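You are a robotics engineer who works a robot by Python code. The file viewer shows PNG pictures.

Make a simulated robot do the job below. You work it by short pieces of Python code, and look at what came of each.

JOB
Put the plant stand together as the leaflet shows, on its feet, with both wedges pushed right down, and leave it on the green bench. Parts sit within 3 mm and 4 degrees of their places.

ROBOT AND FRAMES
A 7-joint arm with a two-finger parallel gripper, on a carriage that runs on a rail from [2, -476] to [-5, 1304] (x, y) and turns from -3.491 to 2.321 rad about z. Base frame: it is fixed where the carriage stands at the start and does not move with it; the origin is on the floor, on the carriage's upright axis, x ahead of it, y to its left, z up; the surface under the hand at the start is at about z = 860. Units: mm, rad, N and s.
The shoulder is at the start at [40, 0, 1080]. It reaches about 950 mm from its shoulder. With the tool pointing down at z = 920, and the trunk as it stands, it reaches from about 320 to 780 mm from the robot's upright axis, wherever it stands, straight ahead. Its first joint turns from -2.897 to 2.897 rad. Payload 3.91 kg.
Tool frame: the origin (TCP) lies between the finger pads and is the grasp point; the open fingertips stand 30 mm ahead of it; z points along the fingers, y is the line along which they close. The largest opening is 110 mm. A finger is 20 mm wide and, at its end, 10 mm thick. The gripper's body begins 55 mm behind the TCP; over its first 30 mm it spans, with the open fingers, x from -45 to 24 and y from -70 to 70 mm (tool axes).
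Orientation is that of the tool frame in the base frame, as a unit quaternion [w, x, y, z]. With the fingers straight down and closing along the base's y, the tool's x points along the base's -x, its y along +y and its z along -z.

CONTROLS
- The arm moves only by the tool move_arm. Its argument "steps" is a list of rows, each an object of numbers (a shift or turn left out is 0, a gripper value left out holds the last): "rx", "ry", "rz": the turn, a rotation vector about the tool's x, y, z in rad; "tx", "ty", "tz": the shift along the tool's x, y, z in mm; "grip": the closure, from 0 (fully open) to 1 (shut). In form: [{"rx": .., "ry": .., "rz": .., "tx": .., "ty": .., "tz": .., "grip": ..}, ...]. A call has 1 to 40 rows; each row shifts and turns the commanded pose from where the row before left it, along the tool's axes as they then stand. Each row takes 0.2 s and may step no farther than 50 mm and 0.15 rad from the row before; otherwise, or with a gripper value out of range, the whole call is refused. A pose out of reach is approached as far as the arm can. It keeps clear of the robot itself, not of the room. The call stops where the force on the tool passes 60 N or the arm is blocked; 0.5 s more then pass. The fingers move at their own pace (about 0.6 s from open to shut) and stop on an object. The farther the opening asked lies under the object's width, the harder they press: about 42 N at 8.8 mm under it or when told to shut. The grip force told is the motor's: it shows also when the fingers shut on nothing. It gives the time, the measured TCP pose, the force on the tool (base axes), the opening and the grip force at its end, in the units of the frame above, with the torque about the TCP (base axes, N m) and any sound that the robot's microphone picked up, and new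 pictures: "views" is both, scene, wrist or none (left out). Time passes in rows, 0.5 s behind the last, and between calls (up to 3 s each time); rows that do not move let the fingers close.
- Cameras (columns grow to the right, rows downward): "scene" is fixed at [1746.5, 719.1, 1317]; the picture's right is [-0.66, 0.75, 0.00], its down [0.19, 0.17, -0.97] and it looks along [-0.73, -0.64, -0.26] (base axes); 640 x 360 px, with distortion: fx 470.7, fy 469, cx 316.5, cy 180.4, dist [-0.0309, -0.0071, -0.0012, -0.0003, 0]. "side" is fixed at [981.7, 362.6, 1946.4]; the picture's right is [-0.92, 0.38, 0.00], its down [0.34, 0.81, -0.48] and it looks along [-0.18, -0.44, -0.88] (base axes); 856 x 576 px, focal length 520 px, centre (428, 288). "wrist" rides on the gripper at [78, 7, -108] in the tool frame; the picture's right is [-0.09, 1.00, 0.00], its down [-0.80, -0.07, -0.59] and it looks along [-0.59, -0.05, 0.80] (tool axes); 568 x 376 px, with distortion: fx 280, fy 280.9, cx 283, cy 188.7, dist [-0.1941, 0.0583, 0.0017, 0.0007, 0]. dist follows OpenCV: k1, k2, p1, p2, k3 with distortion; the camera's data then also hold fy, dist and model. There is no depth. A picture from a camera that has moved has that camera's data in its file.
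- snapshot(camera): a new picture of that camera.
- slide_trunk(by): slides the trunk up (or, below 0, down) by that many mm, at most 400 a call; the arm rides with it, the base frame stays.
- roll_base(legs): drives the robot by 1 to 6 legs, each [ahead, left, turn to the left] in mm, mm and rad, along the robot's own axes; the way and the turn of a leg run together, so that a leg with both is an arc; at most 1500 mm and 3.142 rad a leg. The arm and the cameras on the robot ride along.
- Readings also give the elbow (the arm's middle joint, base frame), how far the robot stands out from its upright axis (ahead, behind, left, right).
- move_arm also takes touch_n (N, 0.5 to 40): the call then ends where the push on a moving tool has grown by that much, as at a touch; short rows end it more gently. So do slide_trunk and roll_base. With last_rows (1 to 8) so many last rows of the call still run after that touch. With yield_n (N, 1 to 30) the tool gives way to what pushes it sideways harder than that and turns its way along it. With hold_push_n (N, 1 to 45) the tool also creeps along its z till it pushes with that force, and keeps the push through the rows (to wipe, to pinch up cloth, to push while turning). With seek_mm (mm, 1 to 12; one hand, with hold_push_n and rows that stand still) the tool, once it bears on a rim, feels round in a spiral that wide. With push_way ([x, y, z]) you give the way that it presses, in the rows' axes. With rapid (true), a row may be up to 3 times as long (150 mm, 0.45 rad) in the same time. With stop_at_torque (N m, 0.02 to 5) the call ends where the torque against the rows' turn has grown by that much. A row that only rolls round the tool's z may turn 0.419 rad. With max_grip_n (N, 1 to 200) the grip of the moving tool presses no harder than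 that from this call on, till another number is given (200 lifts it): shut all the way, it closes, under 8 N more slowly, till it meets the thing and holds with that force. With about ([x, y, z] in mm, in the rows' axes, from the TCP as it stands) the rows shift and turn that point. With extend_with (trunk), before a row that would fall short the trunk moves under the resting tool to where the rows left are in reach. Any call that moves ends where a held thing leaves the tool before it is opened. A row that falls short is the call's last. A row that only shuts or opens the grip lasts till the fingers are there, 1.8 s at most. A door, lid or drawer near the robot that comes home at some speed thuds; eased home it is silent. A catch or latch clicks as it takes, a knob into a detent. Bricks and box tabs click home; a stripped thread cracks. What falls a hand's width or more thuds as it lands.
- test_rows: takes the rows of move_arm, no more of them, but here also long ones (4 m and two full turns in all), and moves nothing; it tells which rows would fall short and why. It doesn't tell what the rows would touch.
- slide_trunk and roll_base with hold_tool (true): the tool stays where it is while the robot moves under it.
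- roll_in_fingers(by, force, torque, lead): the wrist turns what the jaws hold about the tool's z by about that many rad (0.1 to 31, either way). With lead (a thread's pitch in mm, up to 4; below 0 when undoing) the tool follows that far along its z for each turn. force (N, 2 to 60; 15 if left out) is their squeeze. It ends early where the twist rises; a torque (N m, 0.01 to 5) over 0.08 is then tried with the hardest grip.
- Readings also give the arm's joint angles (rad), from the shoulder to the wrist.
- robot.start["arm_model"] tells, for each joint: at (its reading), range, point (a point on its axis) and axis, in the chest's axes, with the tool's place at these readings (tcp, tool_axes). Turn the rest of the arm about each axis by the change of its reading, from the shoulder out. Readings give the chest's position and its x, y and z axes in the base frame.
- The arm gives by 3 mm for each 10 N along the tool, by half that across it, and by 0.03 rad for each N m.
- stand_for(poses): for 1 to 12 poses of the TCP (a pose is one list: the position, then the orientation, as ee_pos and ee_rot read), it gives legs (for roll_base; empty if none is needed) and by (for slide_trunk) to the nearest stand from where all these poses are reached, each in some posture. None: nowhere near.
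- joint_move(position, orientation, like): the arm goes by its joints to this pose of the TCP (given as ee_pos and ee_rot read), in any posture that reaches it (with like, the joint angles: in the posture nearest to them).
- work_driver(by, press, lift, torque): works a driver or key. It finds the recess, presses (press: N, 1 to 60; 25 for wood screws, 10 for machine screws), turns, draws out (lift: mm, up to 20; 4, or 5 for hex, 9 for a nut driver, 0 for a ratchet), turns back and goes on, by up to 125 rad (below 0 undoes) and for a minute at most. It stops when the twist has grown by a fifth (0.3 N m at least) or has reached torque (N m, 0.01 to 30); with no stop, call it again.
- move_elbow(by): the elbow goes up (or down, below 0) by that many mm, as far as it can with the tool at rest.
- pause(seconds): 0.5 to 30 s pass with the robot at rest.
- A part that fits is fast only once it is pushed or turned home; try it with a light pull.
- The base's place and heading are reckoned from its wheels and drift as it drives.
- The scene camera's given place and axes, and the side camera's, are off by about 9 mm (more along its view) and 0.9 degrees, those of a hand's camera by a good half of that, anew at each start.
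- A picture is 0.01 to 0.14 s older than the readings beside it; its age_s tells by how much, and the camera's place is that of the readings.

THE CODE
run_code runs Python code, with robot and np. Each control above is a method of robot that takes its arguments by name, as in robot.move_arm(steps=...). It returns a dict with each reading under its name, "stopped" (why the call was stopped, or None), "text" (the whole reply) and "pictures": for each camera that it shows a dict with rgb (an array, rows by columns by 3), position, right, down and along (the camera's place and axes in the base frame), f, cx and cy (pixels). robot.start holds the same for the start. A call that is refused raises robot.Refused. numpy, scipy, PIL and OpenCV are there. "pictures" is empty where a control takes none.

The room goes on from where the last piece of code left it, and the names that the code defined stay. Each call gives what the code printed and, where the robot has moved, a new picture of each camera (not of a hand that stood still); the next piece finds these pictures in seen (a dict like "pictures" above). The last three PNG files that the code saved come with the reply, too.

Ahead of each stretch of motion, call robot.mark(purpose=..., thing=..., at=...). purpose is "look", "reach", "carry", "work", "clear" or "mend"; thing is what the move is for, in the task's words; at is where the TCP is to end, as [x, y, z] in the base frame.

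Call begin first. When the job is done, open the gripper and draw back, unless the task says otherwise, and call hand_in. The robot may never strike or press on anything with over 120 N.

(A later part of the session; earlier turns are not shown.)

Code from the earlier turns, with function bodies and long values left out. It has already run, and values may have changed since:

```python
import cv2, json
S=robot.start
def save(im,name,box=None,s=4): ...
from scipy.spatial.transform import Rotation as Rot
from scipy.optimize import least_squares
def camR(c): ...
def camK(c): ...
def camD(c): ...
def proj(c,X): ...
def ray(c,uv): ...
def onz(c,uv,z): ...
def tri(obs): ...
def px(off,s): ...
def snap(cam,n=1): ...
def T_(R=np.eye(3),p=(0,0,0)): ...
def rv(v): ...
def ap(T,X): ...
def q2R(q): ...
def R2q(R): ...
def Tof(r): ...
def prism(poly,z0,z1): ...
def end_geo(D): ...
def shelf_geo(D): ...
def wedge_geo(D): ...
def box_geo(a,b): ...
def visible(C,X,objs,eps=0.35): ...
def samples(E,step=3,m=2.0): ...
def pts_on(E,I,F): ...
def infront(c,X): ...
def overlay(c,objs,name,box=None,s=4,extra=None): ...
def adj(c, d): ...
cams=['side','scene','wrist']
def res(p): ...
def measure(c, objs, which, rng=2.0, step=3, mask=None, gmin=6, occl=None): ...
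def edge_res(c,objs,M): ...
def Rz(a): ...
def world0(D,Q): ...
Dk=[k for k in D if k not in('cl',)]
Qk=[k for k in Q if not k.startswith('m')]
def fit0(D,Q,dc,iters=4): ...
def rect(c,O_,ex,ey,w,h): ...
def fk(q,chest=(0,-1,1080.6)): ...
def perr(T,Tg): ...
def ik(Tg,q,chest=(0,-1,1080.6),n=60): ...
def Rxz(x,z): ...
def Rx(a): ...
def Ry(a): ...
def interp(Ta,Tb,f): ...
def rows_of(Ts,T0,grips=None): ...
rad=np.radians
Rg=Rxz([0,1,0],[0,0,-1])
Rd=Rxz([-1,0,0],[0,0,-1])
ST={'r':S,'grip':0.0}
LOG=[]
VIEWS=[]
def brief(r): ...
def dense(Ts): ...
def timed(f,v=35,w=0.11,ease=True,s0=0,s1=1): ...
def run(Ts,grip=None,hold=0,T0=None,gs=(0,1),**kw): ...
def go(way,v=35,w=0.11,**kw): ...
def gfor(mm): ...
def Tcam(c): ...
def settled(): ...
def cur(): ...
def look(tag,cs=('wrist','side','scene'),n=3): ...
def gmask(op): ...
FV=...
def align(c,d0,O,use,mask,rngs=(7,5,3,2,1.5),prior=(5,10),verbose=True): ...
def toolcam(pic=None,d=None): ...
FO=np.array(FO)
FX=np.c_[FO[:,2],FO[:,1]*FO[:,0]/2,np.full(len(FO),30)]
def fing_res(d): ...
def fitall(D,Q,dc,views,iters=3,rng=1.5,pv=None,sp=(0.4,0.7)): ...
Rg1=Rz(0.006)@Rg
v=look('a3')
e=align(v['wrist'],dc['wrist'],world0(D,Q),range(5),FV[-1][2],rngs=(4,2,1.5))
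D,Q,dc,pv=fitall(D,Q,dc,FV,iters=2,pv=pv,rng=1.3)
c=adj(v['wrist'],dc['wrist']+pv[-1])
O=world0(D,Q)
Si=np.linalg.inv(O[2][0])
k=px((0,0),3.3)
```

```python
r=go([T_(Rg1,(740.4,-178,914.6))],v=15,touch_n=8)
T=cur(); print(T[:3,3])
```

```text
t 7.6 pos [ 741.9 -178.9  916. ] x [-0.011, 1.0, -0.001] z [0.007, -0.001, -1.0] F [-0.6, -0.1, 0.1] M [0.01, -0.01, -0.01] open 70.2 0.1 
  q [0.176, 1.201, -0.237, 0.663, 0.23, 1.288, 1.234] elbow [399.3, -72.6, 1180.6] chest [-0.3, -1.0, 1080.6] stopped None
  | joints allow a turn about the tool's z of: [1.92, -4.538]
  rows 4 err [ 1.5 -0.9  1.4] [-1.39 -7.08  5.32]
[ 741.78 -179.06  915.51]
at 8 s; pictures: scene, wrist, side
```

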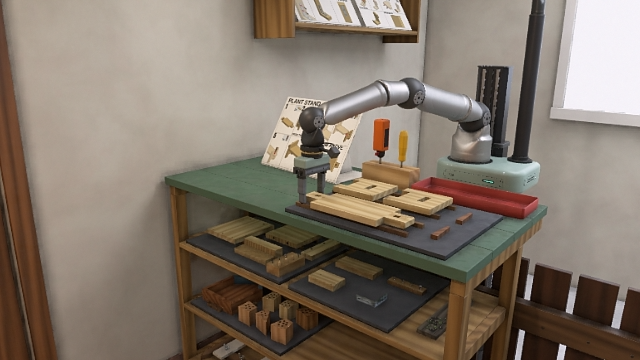

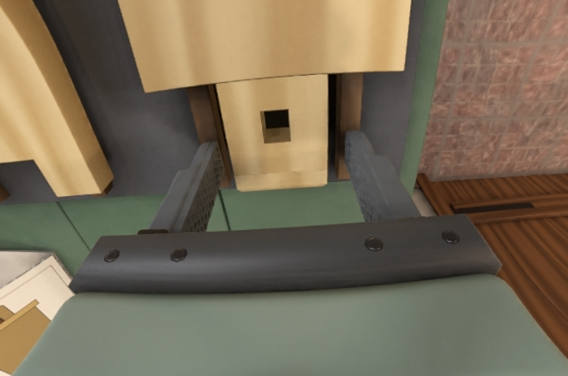

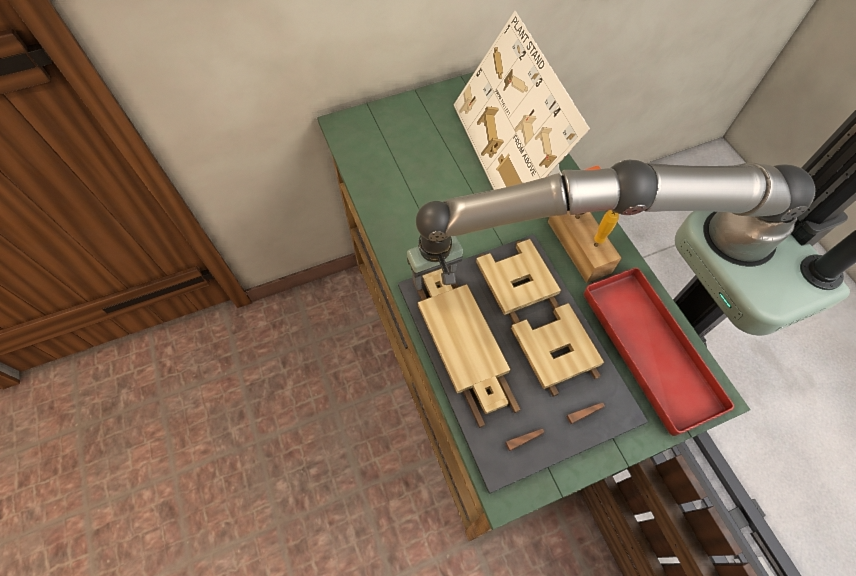

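```python
v=look('a4',cs=('wrist',)); FV.append(('wrist',v['wrist'],gmask(v['open']),range(5)))
e=align(v['wrist'],dc['wrist'],world0(D,Q),range(5),FV[-1][2],rngs=(4,2,1.5)); pv=np.vstack([pv,e])
# rebuild the commanded pose from the rows sent so far
tg=[T_(Rz(-rad(35))@Rd,(610,-225,1085)),T_(Rz(-rad(72))@Rd,(715,-183,1020)),T_(Rg1,(741.5,-176,950)),T_(Rg1,(740.4,-178,914.6))]
T0s=[Tof(S),VIEWS[1]['T']@T_(p=(1.49,0.15,0.7)),VIEWS[2]['T'],VIEWS[3]['T']]
def dT(A,B): return np.r_[A[:3,3]-B[:3,3],Rot.from_matrix(A[:3,:3]@B[:3,:3].T).as_rotvec()*1e3]
C=T_(Rd,(462.1,-292.7,1103.4))
for k in range(4):
    C=C@np.linalg.inv(T0s[k])@tg[k]; print('settled-cmd',dT(VIEWS[k+1]['T'],C),'reading-cmd',dT(Tof(LOG[k]),C))
ST['cmd']=C
def run(Ts,grip=None,hold=0,T0=None,gs=(0,1),**kw):
    n=len(Ts); g=None
    if grip is not None:
        g=list(ST['grip']+(grip-ST['grip'])*np.clip((np.arange(1,n+1)/n-gs[0])/(gs[1]-gs[0]),0,1)); ST['grip']=grip
    rows=rows_of(Ts,ST['cmd'],g)+[dict(tx=0.0)]*hold
    r=robot.move_arm(steps=rows,**kw); ST['r']=r; LOG.append({k:v for k,v in r.items() if k!='pictures'}); brief(r)
    T=cur(); print('  rows',len(rows),'settled',T[:3,3],'minus target',dT(T,Ts[-1]))
    ST['cmd']=Ts[-1] if r['stopped'] is None else T
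    return r
def go(way,v=35,w=0.11,**kw): return run(timed(dense([ST['cmd']]+list(way)),v,w),**kw)
def grip(g,**kw):
    r=robot.move_arm(steps=[dict(grip=float(g))],**kw); ST['r']=r; ST['grip']=g; LOG.append({k:v for k,v in r.items() if k!='pictures'}); brief(r); return r
r=grip(1.0)
v=look('g1'); print(v['T'][:3,3])
```

```text
align [ 0.41  0.02 -0.36 -0.11  0.66 -0.62] 213 0.14184777813927113
settled-cmd [-0.85 -0.41  0.12  0.6   4.11 -0.43] reading-cmd [-1.36 -2.5   1.2   1.8   5.73  1.42]
settled-cmd [ 0.45  2.01 -0.09  4.74  3.51 -3.38] reading-cmd [-0.54  1.16 -0.78  3.39  4.55 -0.79]
settled-cmd [-1.07  1.1  -1.05  1.07  4.99  0.54] reading-cmd [-1.48  0.46 -1.25 -3.75  3.48  0.5 ]
settled-cmd [ 0.14  0.08 -0.15  2.97 -2.67  4.22] reading-cmd [ 0.26  0.24  0.35 -0.34 -2.08  5.85]
t 8.6 pos [ 742.  -178.9  916.3] x [-0.004, 1.0, 0.001] z [0.004, 0.001, -1.0] F [-0.5, 0.2, 0.8] M [-0.07, -0.12, 0.06] open 49.5 42.3 
  q [0.176, 1.203, -0.237, 0.66, 0.232, 1.293, 1.241] elbow [403.7, -71.4, 1182.9] chest [-0.3, -1.0, 1080.6] stopped None
  | mean force: [-0.01, -0.19, 0.34]
  | joints allow a turn about the tool's z of: [1.92, -4.538]
[ 741.86 -179.74  915.5 ]
at 9 s; pictures: scene, wrist, side
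```

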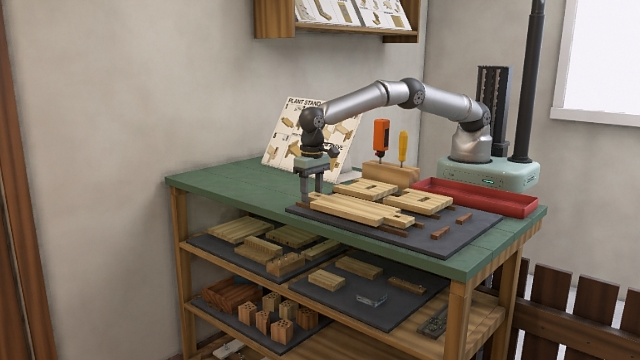

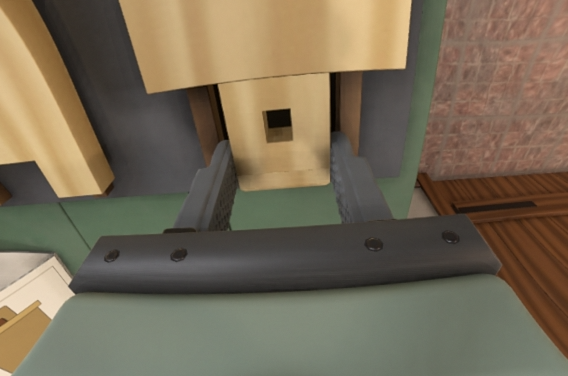

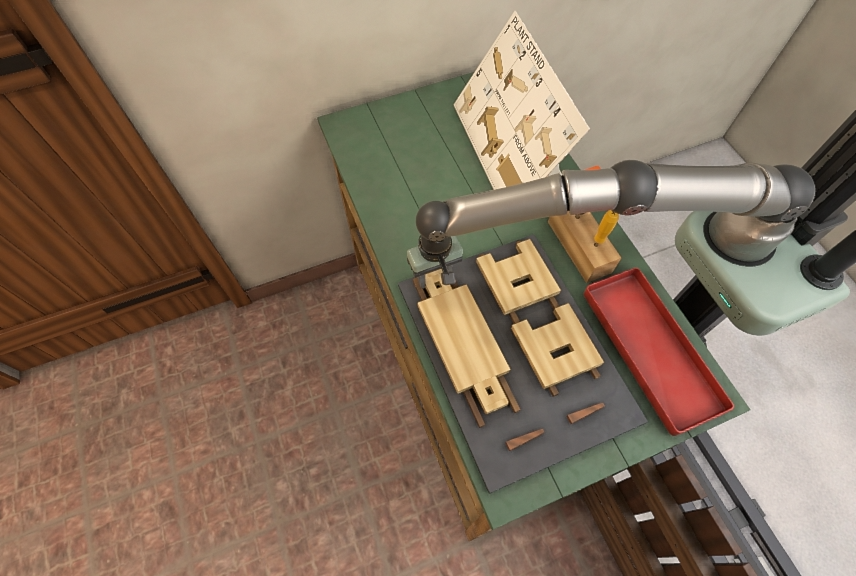

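```python
def fitpose(views,objs,js,rngs=(5,3,1.5,1.2),prior=(8,40),extra=None,occl=None,verbose=True,rigid=True,centre=None):
    # views: (adjusted camera, mask); moves objects js together; returns new object list
    C0=T_(p=objs[js[0]][0][:3,3] if centre is None else centre); Ci=np.linalg.inv(C0)
    pr=np.repeat(prior,3) if len(prior)==2 else np.array(prior,float)
    def mk(p):
        Dl=C0@T_(rv(p[3:]*1e-3),p[:3])@Ci; return [((Dl@T,g) if j in js else (T,g)) for j,(T,g) in enumerate(objs)]
    e=np.zeros(6)
    for rg in rngs:
        Ms=[measure(c,mk(e),js,rng=rg,mask=m,gmin=22 if rg>2.5 else 8,occl=occl) for c,m in views]
        def res(p):
            O=mk(p); return np.concatenate([edge_res(c,O,M)/(0.27*rg) for (c,m),M in zip(views,Ms)]+[p/pr]+([extra(O)] if extra else []))
        o=least_squares(res,e,loss='soft_l1'); e=o.x
    if verbose: print('fitpose',e,'n',[sum(len(x[0]) for x in M.values()) for M in Ms],'rms',round(np.std(o.fun)*0.27*rg,2),'sd',np.sqrt(np.diag(np.linalg.inv(o.jac.T@o.jac))))
    return mk(e)
def A_(v,n): return adj(v[n],dc[n])
O=world0(D,Q)
O=fitpose([(A_(v,'wrist'),gmask(v['open']))],O,[2],prior=(3,3,0.5,1,1,20))
G=np.linalg.inv(v['T'])@O[2][0]; print('shelf in tool',G[:3,3],G[:3,:3].round(3).tolist())
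def sm(x): x=np.clip(x,0,1); return x*x*(3-2*x)
C0=ST['cmd']; Gc=G.copy(); S0=C0@Gc; Lh=110+62
mort=ap(O[0][0],[0,D['mu'],9])[0]; print('mortise top',mort)
Sv=Rz(Q['Aa'])@Rx(-np.pi/2)
tip0=ap(S0,[0,Lh,0])[0]
def shelf_at(ph):
    R=rv(Rot.from_matrix(Sv@S0[:3,:3].T).as_rotvec()*ph/(np.pi/2))@S0[:3,:3]
    tip=np.array([tip0[0]+(mort[0]-tip0[0])*sm((ph-rad(50))/rad(38)),tip0[1]+(mort[1]-tip0[1])*(1-np.cos(ph)),0])
    zr=lambda p:(R@(np.array(p)-[0,Lh,0]))[2]
    zlow=max(tip0[2]-9-zr([0,110,-9]),Q['zm']-zr([0,Lh,-9]))+3*sm(ph/rad(6))
    tip[2]=zlow+(mort[2]+15-zlow)*sm((ph-rad(28))/rad(24))
    return T_(R,tip-R@[0,Lh,0])
fr=lambda s: shelf_at(s*np.pi/2)@np.linalg.inv(Gc)
for s in np.linspace(0,1,10):
    T=fr(s); w=ap(T,[0,0,-205])[0]; print(round(s*90),T[:3,3],ap(T@Gc,[0,Lh,0])[0],np.linalg.norm(w-[40,-1,1080.6]).round())
Ts=timed(fr,v=28,w=0.09,s1=50/90); print(len(Ts),robot.test_rows(steps=rows_of(Ts+timed(fr,s0=50/90),C0))['text'])
```

```text
fitpose [ 0.33 -0.75 -0.77 -0.64 -0.29  4.12] n [92] rms 0.16 sd [0.09 0.04 0.13 0.96 1.   0.76]
shelf in tool [154.87  -1.77  25.22] [[0.012, 1.0, 0.004], [1.0, -0.012, 0.006], [0.006, 0.004, -1.0]]
mortise top [561.25 -95.66 900.57]
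0 [ 741.64 -179.14  915.34] [736.21 147.66 889.08] 724.0
10 [ 741.24 -173.36  964.88] [736.21 143.97 882.43] 718.0
20 [ 740.74 -165.28 1018.16] [736.21 132.99 882.02] 717.0
30 [ 740.16 -155.15 1067.75] [736.21 115.07 882.03] 719.0
40 [ 739.5  -143.25 1127.71] [736.21  90.74 898.01] 727.0
50 [ 738.79 -129.96 1181.59] [736.21  60.75 914.86] 735.0
60 [ 708.08 -115.66 1211.29] [706.24  26.   915.57] 708.0
70 [ 642.92 -100.77 1231.35] [641.83 -12.44 915.57] 646.0
80 [ 581.61  -85.75 1241.88] [581.25 -53.4  915.57] 586.0
90 [ 560.92  -71.04 1242.55] [561.25 -95.66 915.57] 560.0
12 every row is in reach
at 9 s; pictures: scene, wrist, side
```

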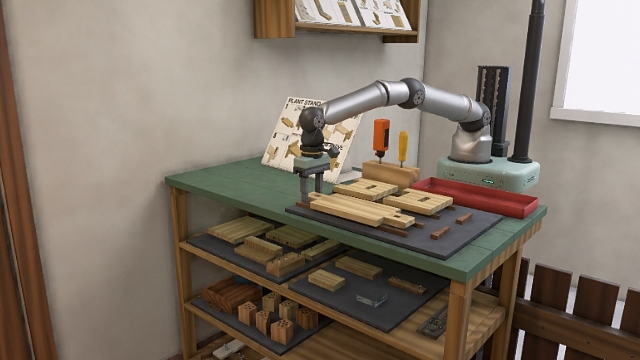

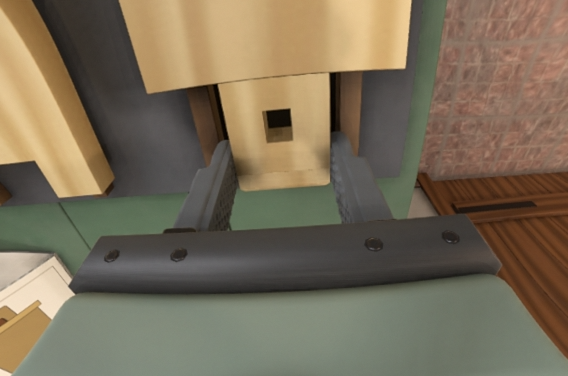

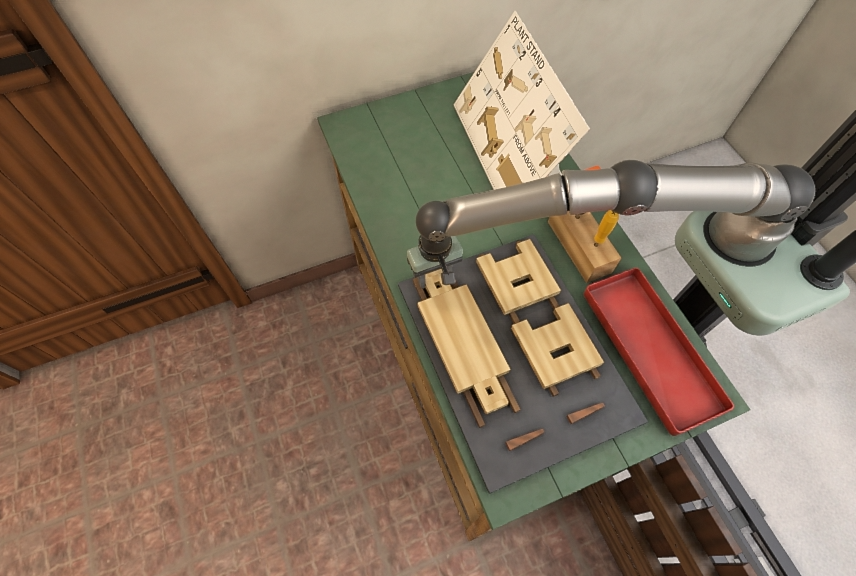

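```python
robot.mark(purpose='carry',thing='shelf board',at=[561,-71,1197])
r=run(timed(fr,v=28,w=0.09,s1=48/90))
v=look('r1')
O[2]=(v['T']@G,O[2][1])
overlay(A_(v,'scene'),O,'a.png',(270,90,480,250),6)
overlay(A_(v,'wrist'),O,'b.png',(100,0,460,220),3)
```

```text
t 11.3 pos [ 740.7 -131.3 1173.3] x [0.004, 0.666, -0.746] z [0.017, -0.746, -0.665] F [-0.1, 0.3, -2.9] M [-0.25, 0.0, 0.01] open 49.5 42.1 
  q [-0.199, 1.04, -0.663, 0.536, -0.271, 1.522, 1.429] elbow [381.0, 45.6, 1245.0] chest [0.0, -1.0, 1080.6] stopped None
  | joints allow a turn about the tool's z of: [1.571, -4.538]
  rows 11 settled [ 740.15 -130.15 1172.82] minus target [ 1.21  2.56 -0.02 -4.74 -5.22  0.15]
at 11 s; pictures: scene, wrist, side, a.png, b.png
```

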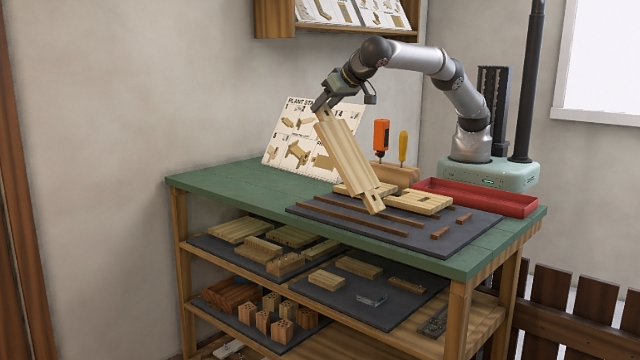

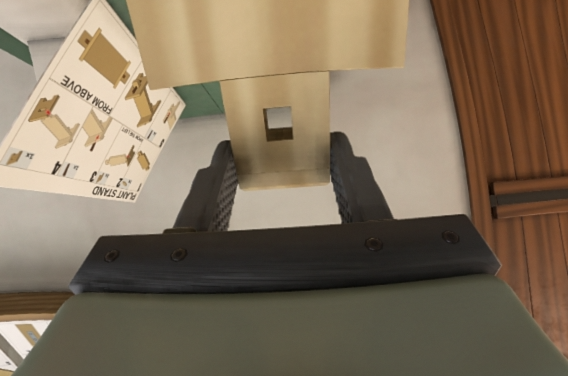

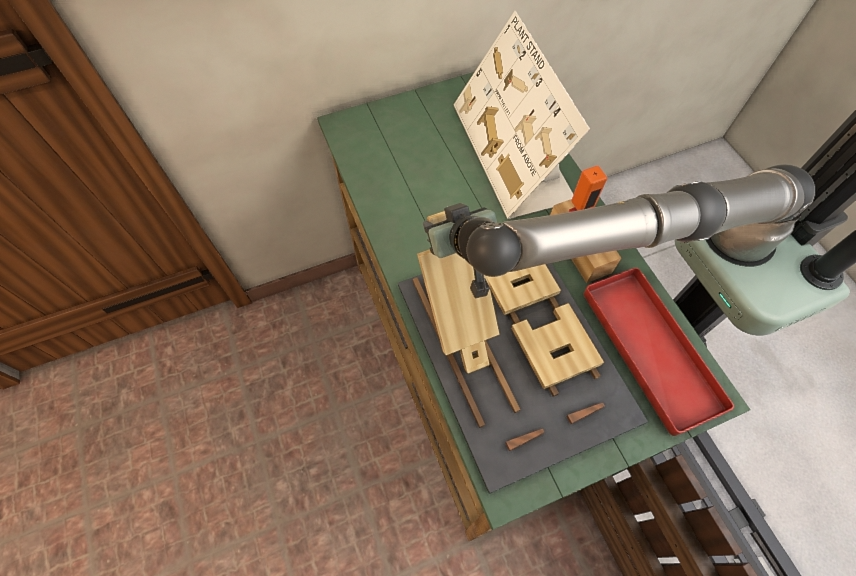

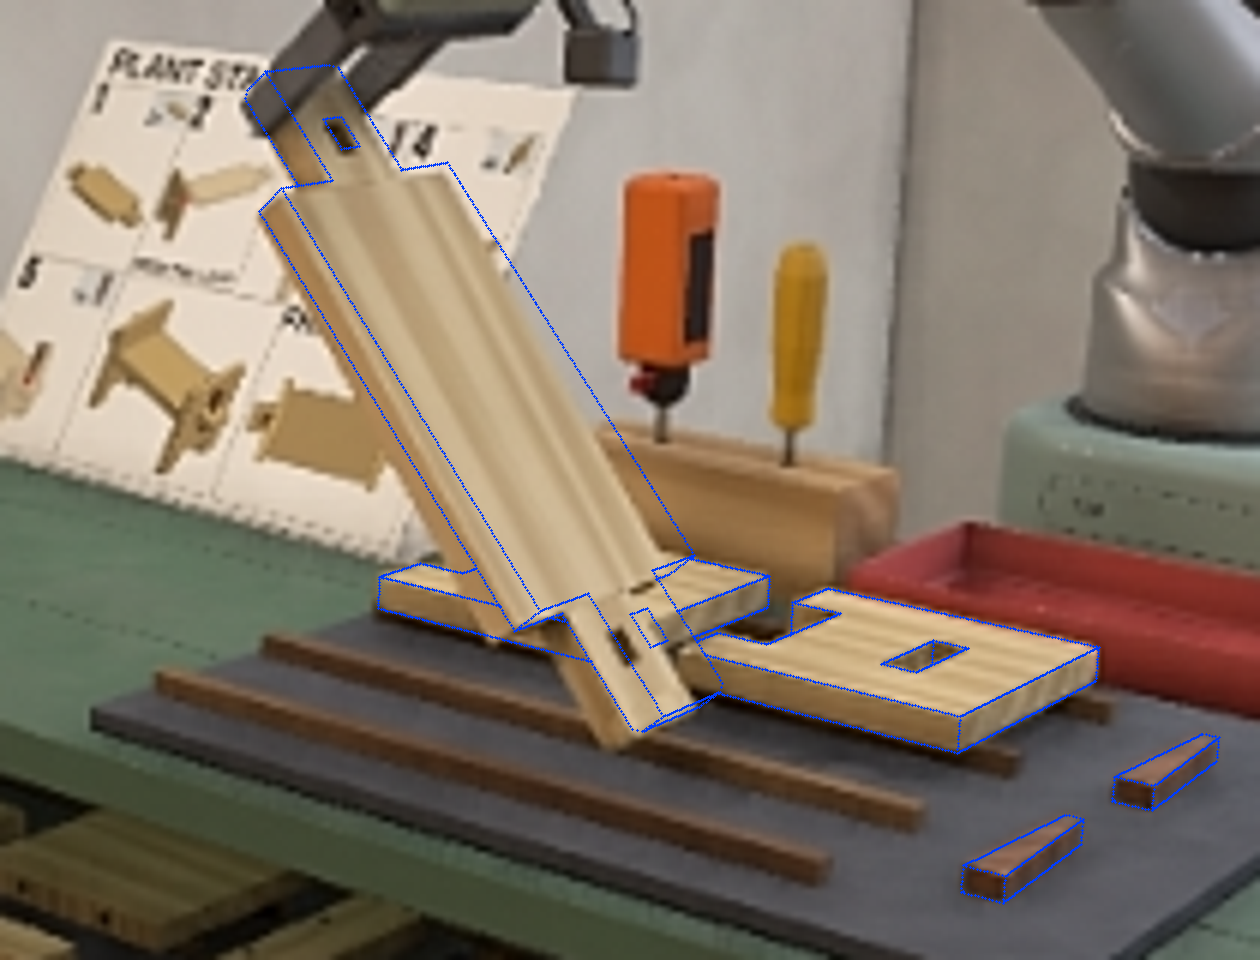

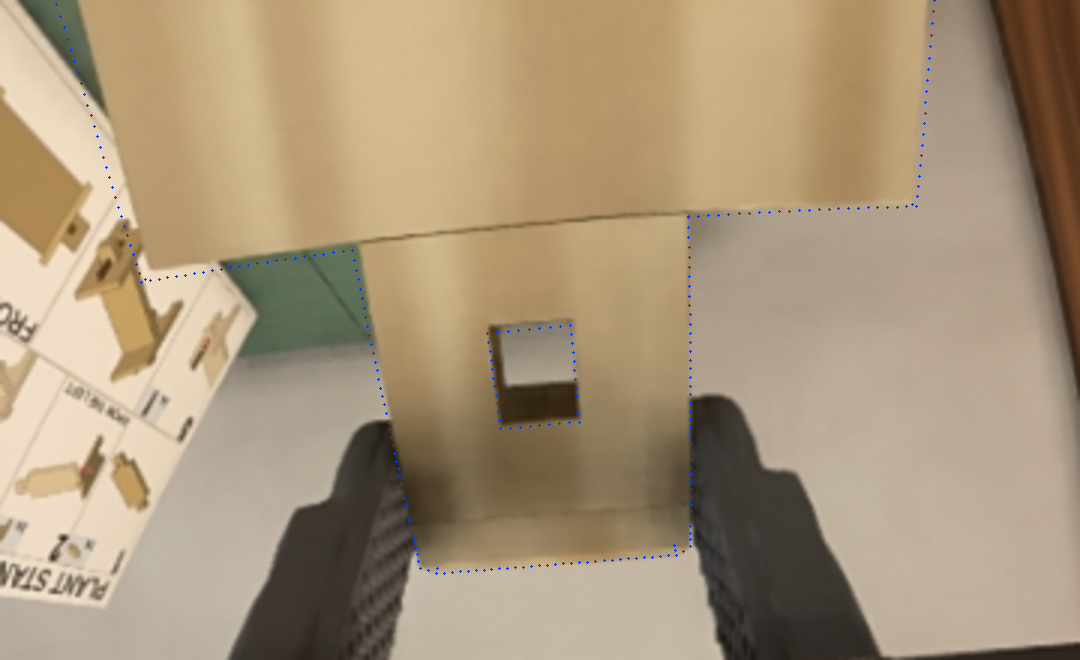

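```python
def polymask(shape,*polys):
    m=np.zeros(shape[:2],np.uint8)
    for p in polys: cv2.fillPoly(m,[np.array(p,np.int32)],1)
    return m>0
def handmask(c,T,op,pad=5,q=None):
    # rough silhouette of hand (and arm) in a fixed camera
    m=np.zeros(c['rgb'].shape[:2],np.uint8)
    bs=[((-12,op/2,-55),(12,op/2+22,31)),((-12,-op/2-22,-55),(12,-op/2,31)),((-48,-72,-140),(28,72,-53)),((-45,-45,-250),(45,45,-130)),((40,-15,-150),(105,30,-95))]
    for a,b in bs:
        X=ap(T,[(x,y,z) for x in(a[0],b[0]) for y in(a[1],b[1]) for z in(a[2],b[2])]); cv2.fillConvexPoly(m,cv2.convexHull(np.round(proj(c,X)).astype(np.int32)),1)
    if q is not None:
        ps=fk(np.array(q),ST['r']['chest position'])[1]
        for a,b in((ps[1],ps[3]),(ps[3],ps[5])):
            for f in np.linspace(0,1,25):
                X=a*(1-f)+b*f; u=proj(c,X)[0]; cv2.circle(m,(int(u[0]),int(u[1])),int(58*c['f']/np.linalg.norm(X-c['position'])),1,-1)
    return cv2.dilate(m,np.ones((pad,pad),np.uint8))>0
def VW(v,names=('wrist','side','scene')):
    return [(A_(v,n),gmask(v['open']) if n=='wrist' else handmask(A_(v,n),v['T'],v['open'],q=v.get('q',ST['r']['joint angles']))) for n in names]
O[2]=(v['T']@T_(p=(0,0,23))@T_(Ry(-0.045))@T_(p=(0,0,-23))@G,O[2][1])
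O=fitpose(VW(v),O,[2],rngs=(4,3,2,1.2))
G1=np.linalg.inv(v['T'])@O[2][0]; print(G1[:3,3],G1[:3,:3].round(3).tolist(),'tip',ap(O[2][0],[0,Lh,0]))
Ow=fitpose(VW(v,('wrist',)),O,[2],rngs=(2,1.2)); Gw=np.linalg.inv(v['T'])@Ow[2][0]; print(Gw[:3,3],Gw[:3,:3].round(3).tolist(),'tip',ap(Ow[2][0],[0,Lh,0]))
Of=fitpose(VW(v,('side','scene')),O,[2],rngs=(2,1.2)); Gf=np.linalg.inv(v['T'])@Of[2][0]; print(Gf[:3,3],Gf[:3,:3].round(3).tolist(),'tip',ap(Of[2][0],[0,Lh,0]))
overlay(A_(v,'scene'),O,'a.png',(270,90,480,250),6)
```

```text
fitpose [ 1.45 -0.92 -0.82 -5.57 -8.24 -5.14] n [91, 103, 236] rms 0.21 sd [0.05 0.07 0.06 0.75 0.85 1.07]
[154.62  -0.34  33.44] [[0.002, 0.999, 0.055], [1.0, -0.002, 0.005], [0.005, 0.055, -0.998]] tip [[742.09  55.56 901.06]]
fitpose [-0.43 -0.19 -0.16 -2.58  0.14  5.41] n [93] rms 0.2 sd [0.2  0.25 0.18 2.24 1.95 4.38]
[154.61  -0.78  33.68] [[0.006, 0.998, 0.057], [1.0, -0.006, 0.001], [0.001, 0.057, -0.998]] tip [[741.06  55.02 900.61]]
fitpose [ 0.22  0.35 -0.77 -0.74 -1.92  5.7 ] n [144, 231] rms 0.16 sd [0.09 0.13 0.16 1.29 1.25 1.46]
[155.42  -0.13  33.69] [[0.004, 0.998, 0.055], [1.0, -0.004, -0.001], [-0.001, 0.055, -0.998]] tip [[741.96  55.81 900.21]]
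at 11 s; pictures: a.png
```

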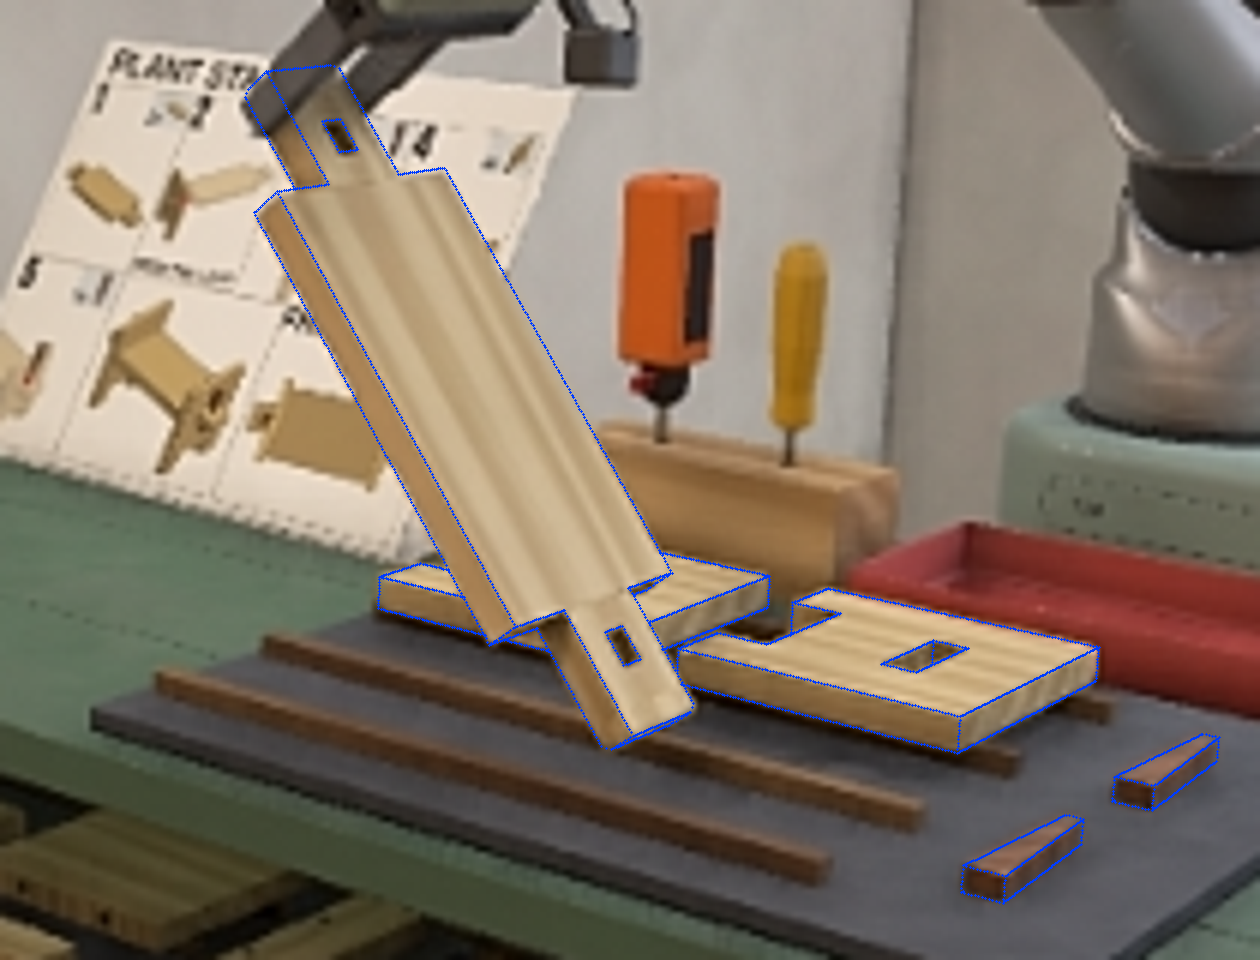

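```python
G=G1.copy(); G[:3,3]=(G1[:3,3]+Gf[:3,3]+Gw[:3,3])/3
Tip=T_(p=(0,Lh,0))
Ta=ST['cmd']@G@Tip
Tb=T_(Sv,mort+[0,0,14])
def mid(f,p): T=interp(Ta,Tb,f); T[:3,3]=p; return T
ft=dense([Ta,mid(0.22,(722,22,920)),mid(0.6,(635,-45,922)),Tb]); GT=np.linalg.inv(G@Tip)
f2=lambda s: ft(s)@GT
for s in np.linspace(0,1,8):
    T=f2(s); w=ap(T,[0,0,-205])[0]; print(T[:3,3],ft(s)[:3,3],np.linalg.norm(w-[40,-1,1080.6]).round())
r=run(timed(f2,v=28,w=0.08))
v=look('r2')
O[2]=(v['T']@G,O[2][1])
O=fitpose(VW(v),O,[2],rngs=(4,3,2,1.2))
def rep(O,nm):
    G_=np.linalg.inv(v['T'])@O[2][0]; print(nm,G_[:3,3],G_[:3,1].round(4).tolist(),'tip-mort',dT(O[2][0]@Tip,T_(Sv,mort))); return G_
G1=rep(O,'all'); Gw=rep(fitpose(VW(v,('wrist',)),O,[2],rngs=(2,1.2)),'wrist'); Gf=rep(fitpose(VW(v,('side','scene')),O,[2],rngs=(2,1.2)),'fixed')
overlay(A_(v,'scene'),O,'a.png',(300,80,460,225),7)
overlay(A_(v,'side'),O,'b.png',(450,160,620,340),7)
```

```text
[ 738.93 -132.71 1172.84] [739.42  54.33 901.64] 734.0
[ 724.96 -123.85 1212.  ] [725.41  26.81 919.02] 728.0
[ 703.8  -119.02 1226.74] [704.22   3.56 920.95] 708.0
[ 675.76 -116.47 1235.84] [676.14 -17.32 921.67] 682.0
[ 645.76 -112.18 1242.78] [646.11 -37.23 921.98] 652.0
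[ 617.66 -102.44 1247.77] [617.96 -57.2  921.45] 624.0
[ 589.53  -88.19 1247.93] [589.78 -76.7  918.68] 594.0
[ 561.07  -70.56 1243.06] [561.25 -95.66 914.57] 564.0
t 13.7 pos [ 559.6  -71.4 1242.2] x [0.001, 0.059, -0.998] z [0.011, -0.998, -0.059] F [-0.4, 0.7, -2.8] M [0.01, 0.0, 0.0] open 49.5 41.9 
  q [-0.998, 0.749, -1.133, 1.634, -0.902, 1.272, 1.911] elbow [215.3, 212.0, 1347.4] chest [-0.2, -1.1, 1080.6] stopped None
  | joints allow a turn about the tool's z of: [2.443, -5.061]
  rows 10 settled [ 560.    -69.52 1241.67] minus target [-1.07  1.03 -1.39  6.27 -0.07  1.27]
fitpose [-0.14 -1.12  0.26 -9.42  2.39  3.65] n [93, 191, 267] rms 0.36 sd [0.09 0.11 0.04 0.9  0.79 1.51]
all [154.56  -0.57  34.7 ] [0.9979, -0.0046, 0.0639] tip-mort [-1.57  0.36 12.71 -3.15  2.34  4.91]
fitpose [-0.28 -0.36  0.08 -2.28  2.08  2.34] n [93] rms 0.19 sd [0.14 0.24 0.04 2.13 1.16 3.5 ]
wrist [154.46  -0.86  35.06] [0.9978, -0.0067, 0.0662] tip-mort [-2.21 -0.4  12.8  -5.43  4.42  7.25]
fitpose [ 2.32  1.64 -1.47  4.03 -2.33  8.55] n [180, 267] rms 0.23 sd [0.27 0.24 0.42 1.39 1.79 1.93]
fixed [156.13   1.77  33.18] [0.9982, -0.0022, 0.06] tip-mort [ 1.16  2.69 11.25  0.87 -0.02 13.46]
at 14 s; pictures: scene, wrist, side, a.png, b.png
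```

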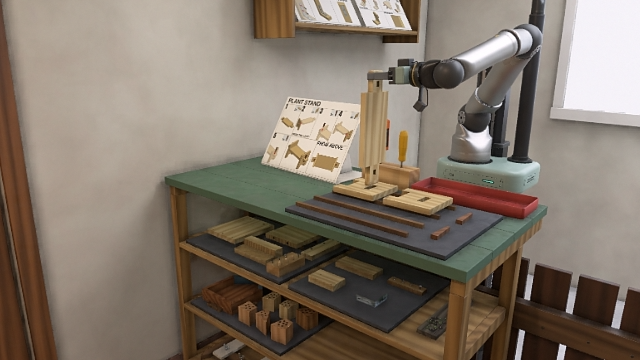

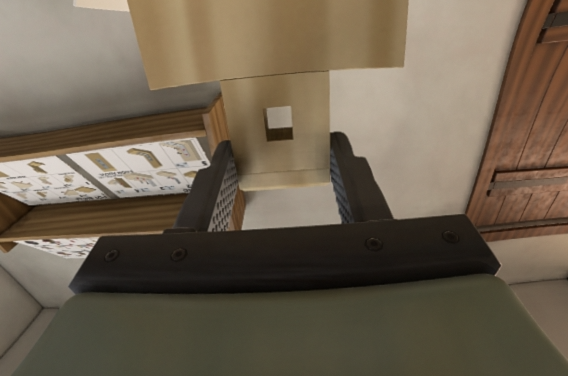

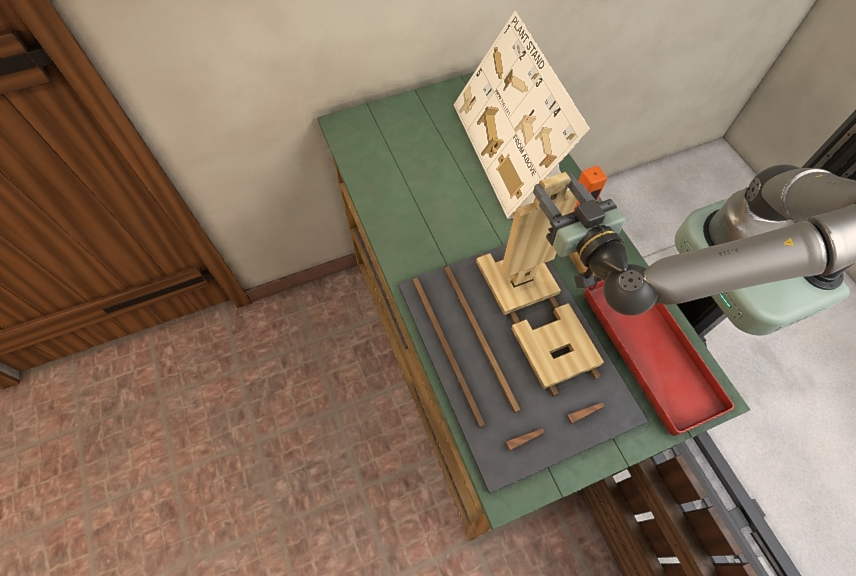

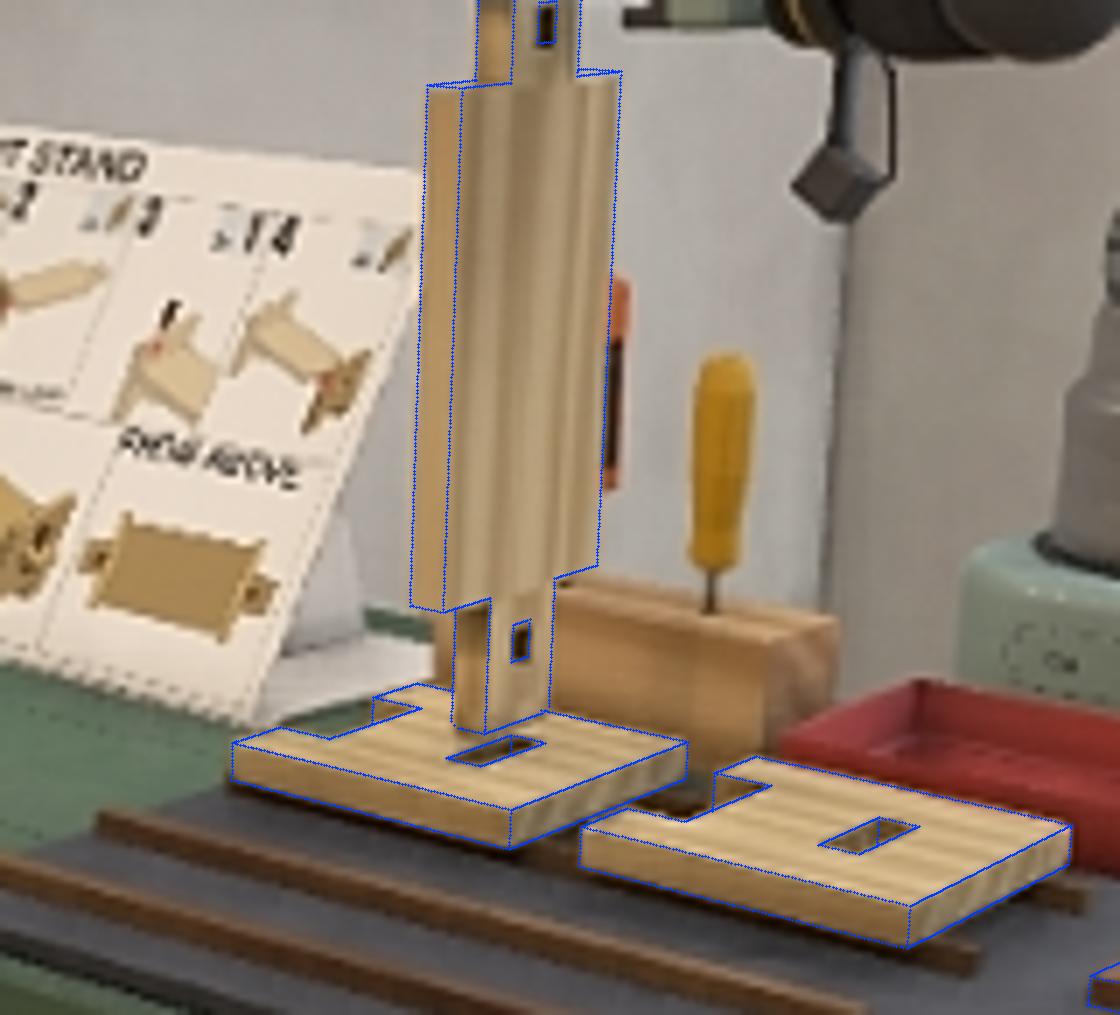

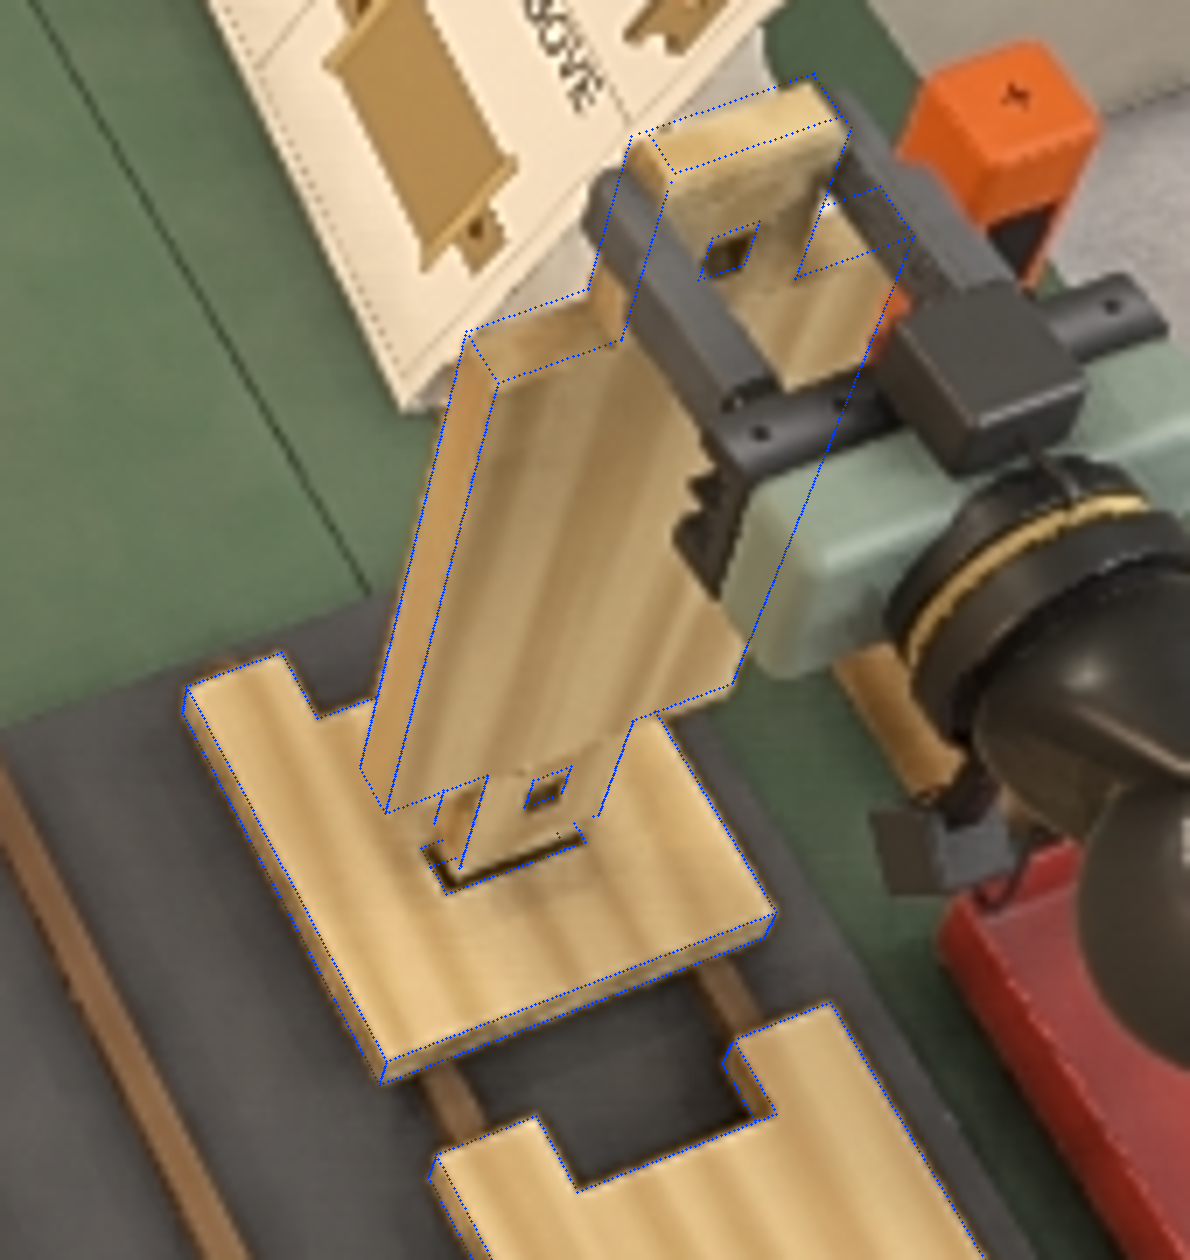

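```python
for k_,v_ in zip(range(len(VIEWS)),VIEWS): print(k_,v_['tag'])
VIEWS[6]['q']=[-0.199, 1.04, -0.663, 0.536, -0.271, 1.522, 1.429]; VIEWS[7]['q']=ST['r']['joint angles']
# general bundle: scenes with extra free bodies
SC=[]  # dict(objs=fn(D,Q,Tx)->list, Tx=[poses], views=[(name,pic,mask,use)], pv=array)
SC.append(dict(objs=lambda W,Tx:W,Tx=[],views=list(FV),pv=pv.copy()))
def held_scene(v,Ts):
    m=dict(zip(('wrist','side','scene'),[x[1] for x in VW(v)]))
    return dict(objs=lambda W,Tx:[W[0],W[1],(Tx[0],W[2][1])],Tx=[Ts],views=[(n,v[n],m[n],[2]) for n in('wrist','side','scene')],pv=np.zeros((3,6)))
G48=T_(Rxz([0.003,1,0.003],[0.055,0.003,-0.998]),(154.8,-0.4,33.6))
SC.append(held_scene(VIEWS[6],VIEWS[6]['T']@G48)); SC.append(held_scene(VIEWS[7],O[2][0]))
def bundle(iters=2,rng=1.5,sp=(0.5,1.5),fw=0.6):
    global D,Q,dc
    for it in range(iters):
        W=world0(D,Q)
        for s in SC:
            Ob=s['objs'](W,s['Tx']); s['M']=[measure(adj(c,dc[n]+s['pv'][i]),Ob,use,rng=rng,mask=m) for i,(n,c,m,use) in enumerate(s['views'])]
        n0=18+len(Dk)+len(Qk); p0=list(np.r_[np.concatenate([dc[c] for c in cams]),[D[k] for k in Dk],[Q[k] for k in Qk]])
        for s in SC:
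            s['wi']=[i for i,x in enumerate(s['views']) if x[0]=='wrist']; s['o']=len(p0); p0+=list(s['pv'][s['wi']].ravel())+[0]*6*len(s['Tx'])
        p0=np.array(p0)
        def unp(p):
            d=dict(D);q=dict(Q); d.update(zip(Dk,p[18:18+len(Dk)])); q.update(zip(Qk,p[18+len(Dk):n0])); out=[]
            for s in SC:
                e=np.zeros((len(s['views']),6)); k=s['o']+6*len(s['wi']); e[s['wi']]=p[s['o']:k].reshape(-1,6)
                out.append((e,[T_(rv(p[k+6*j+3:k+6*j+6]*1e-3)@T[:3,:3],T[:3,3]+p[k+6*j:k+6*j+3]) for j,T in enumerate(s['Tx'])]))
            return d,q,{c:p[6*i:6*i+6] for i,c in enumerate(cams)},out
        def res(p):
            d,q,c_,out=unp(p); W=world0(d,q); r=[]
            for s,(e,Tx) in zip(SC,out):
                Ob=s['objs'](W,Tx); r+=[edge_res(adj(c,c_[n]+e[i]),Ob,s['M'][i])/0.4 for i,(n,c,m,use) in enumerate(s['views'])]; r.append((e[s['wi']]/np.repeat(sp,3)).ravel())
            for c,s in zip(cams,[1,1,.55]): r.append(c_[c]/(np.array([4.5,4.5,7,9,9,9])*s))
            r.append((p[18:]-p0[18:])/30); r.append(fing_res(c_['wrist'])*fw)
            return np.concatenate(r)
        o=least_squares(res,p0,loss='soft_l1',x_scale='jac',max_nfev=12); D,Q,dc,out=unp(o.x)
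        for s,(e,Tx) in zip(SC,out): s['pv']=e; s['Tx']=Tx
        print(it,round(o.cost,1),len(o.fun),np.std(o.fun)*0.4)
    print({k:round(float(v),2) for k,v in D.items()}); print({k:round(float(v),3) for k,v in Q.items()}); print(dc)
    for s in SC: print(s['pv'][s['wi']])
    print('fing',fing_res(dc['wrist'])*0.7)
bundle(3)
W=world0(D,Q); mort=ap(W[0][0],[0,D['mu'],9])[0]; Sv=Rz(Q['Aa'])@Rx(-np.pi/2); print(mort)
O=list(W); O[2]=(SC[2]['Tx'][0],W[2][1]); G1=rep(O,'bundle')
Gf=rep(fitpose(VW(v,('side','scene')),O,[2],rngs=(2,1.2)),'fixed'); Gw=rep(fitpose(VW(v,('wrist',)),O,[2],rngs=(2,1.2)),'wrist')
overlay(A_(v,'scene'),O,'a.png',(345,160,400,205),20)
overlay(A_(v,'side'),O,'b.png',(495,250,555,300),20)
```

```text
0 start
1 a1
2 a2
3 a3
4 a4
5 g1
6 r1
7 r2
0 292.6 4178 0.16733937220465261
1 292.8 4216 0.16410633650808823
2 295.1 4225 0.16484210881214084
{'W': 139.71, 'H': 149.84, 't': 17.32, 'nw': 70.03, 'nh': 27.85, 'mw': 50.55, 'mh': 18.42, 'mu': 94.14, 'SW': 119.44, 'SL': 219.64, 'st': 17.36, 'tw': 50.0, 'tl': 61.83, 'tt': 17.83, 'hw': 13.19, 'h0': 15.26, 'h1': 32.19, 'cl': 3.0, 'cw': 2.31, 'ct': 1.66, 'wl': 80.19, 'w0': 18.06, 'w1': 7.92, 'wt': 11.52}
{'Ax': 561.297, 'Ay': -189.16, 'Aa': 0.005, 'Bx': 560.406, 'By': -4.465, 'Ba': 0.003, 'Sx': 739.989, 'Sy': -23.545, 'Sa': 0.006, 'zb': 883.512, 'zm': 871.264, 'w1x': 747.638, 'w1y': 230.189, 'w1a': 3.211, 'w2x': 608.022, 'w2y': 229.415, 'w2a': 3.21, 'mx0': 462.0, 'mx1': 824.0, 'my0': -212.0, 'my1': 292.0}
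{'side': array([ 6.28, -2.02, 11.55, -3.73, -3.56, -4.27]), 'scene': array([-3.49,  2.06, 26.42, -9.46,  4.16, -7.68]), 'wrist': array([ 0.35,  2.52, -0.72,  3.7 ,  1.37, -3.35])}
[[ 0.24 -0.26 -0.4   1.26  0.11 -0.43]
 [-0.11 -0.2  -0.1  -0.33  0.13 -0.33]
 [-0.41  0.06  0.27 -0.42 -1.1  -1.21]
 [ 0.6   0.16 -0.01 -0.49  1.36  0.8 ]
 [ 0.05  0.14 -0.14 -0.27  0.92 -0.77]]
[[ 0.09  0.06  0.17 -0.16  0.01  0.19]]
[[ 0.62 -0.02 -0.89  2.46 -0.01  3.71]]
fing [ 0.2  -0.78  0.68  0.82  0.35 -0.63  0.65  0.88  0.4  -0.61  0.63  0.84 -0.76  0.15 -1.09  0.51 -1.29 -0.55 -1.41  0.24 -0.98 -0.49 -1.11  0.4 ]
[560.86 -95.02 901.17]
bundle [156.05   0.83  32.91] [0.9983, -0.0017, 0.0589] tip-mort [ 0.68  2.5  10.74  1.96 -0.49 12.45]
fitpose [ 0.19  0.12 -0.61  2.48 -3.15 -0.59] n [184, 270] rms 0.24 sd [0.29 0.25 0.58 1.76 2.12 1.92]
fixed [156.67   1.02  32.82] [0.9984, 0.0015, 0.0564] tip-mort [ 1.41  3.05 10.13  4.42 -3.65 11.86]
fitpose [-1.27 -1.31  0.8  -5.62  3.43 -2.57] n [93] rms 0.16 sd [0.14 0.24 0.04 2.12 1.16 3.45]
wrist [155.17  -0.46  34.14] [0.9979, -0.0052, 0.0644] tip-mort [-1.18  0.23 11.54 -3.64  2.98  9.88]
at 14 s; pictures: a.png, b.png
```

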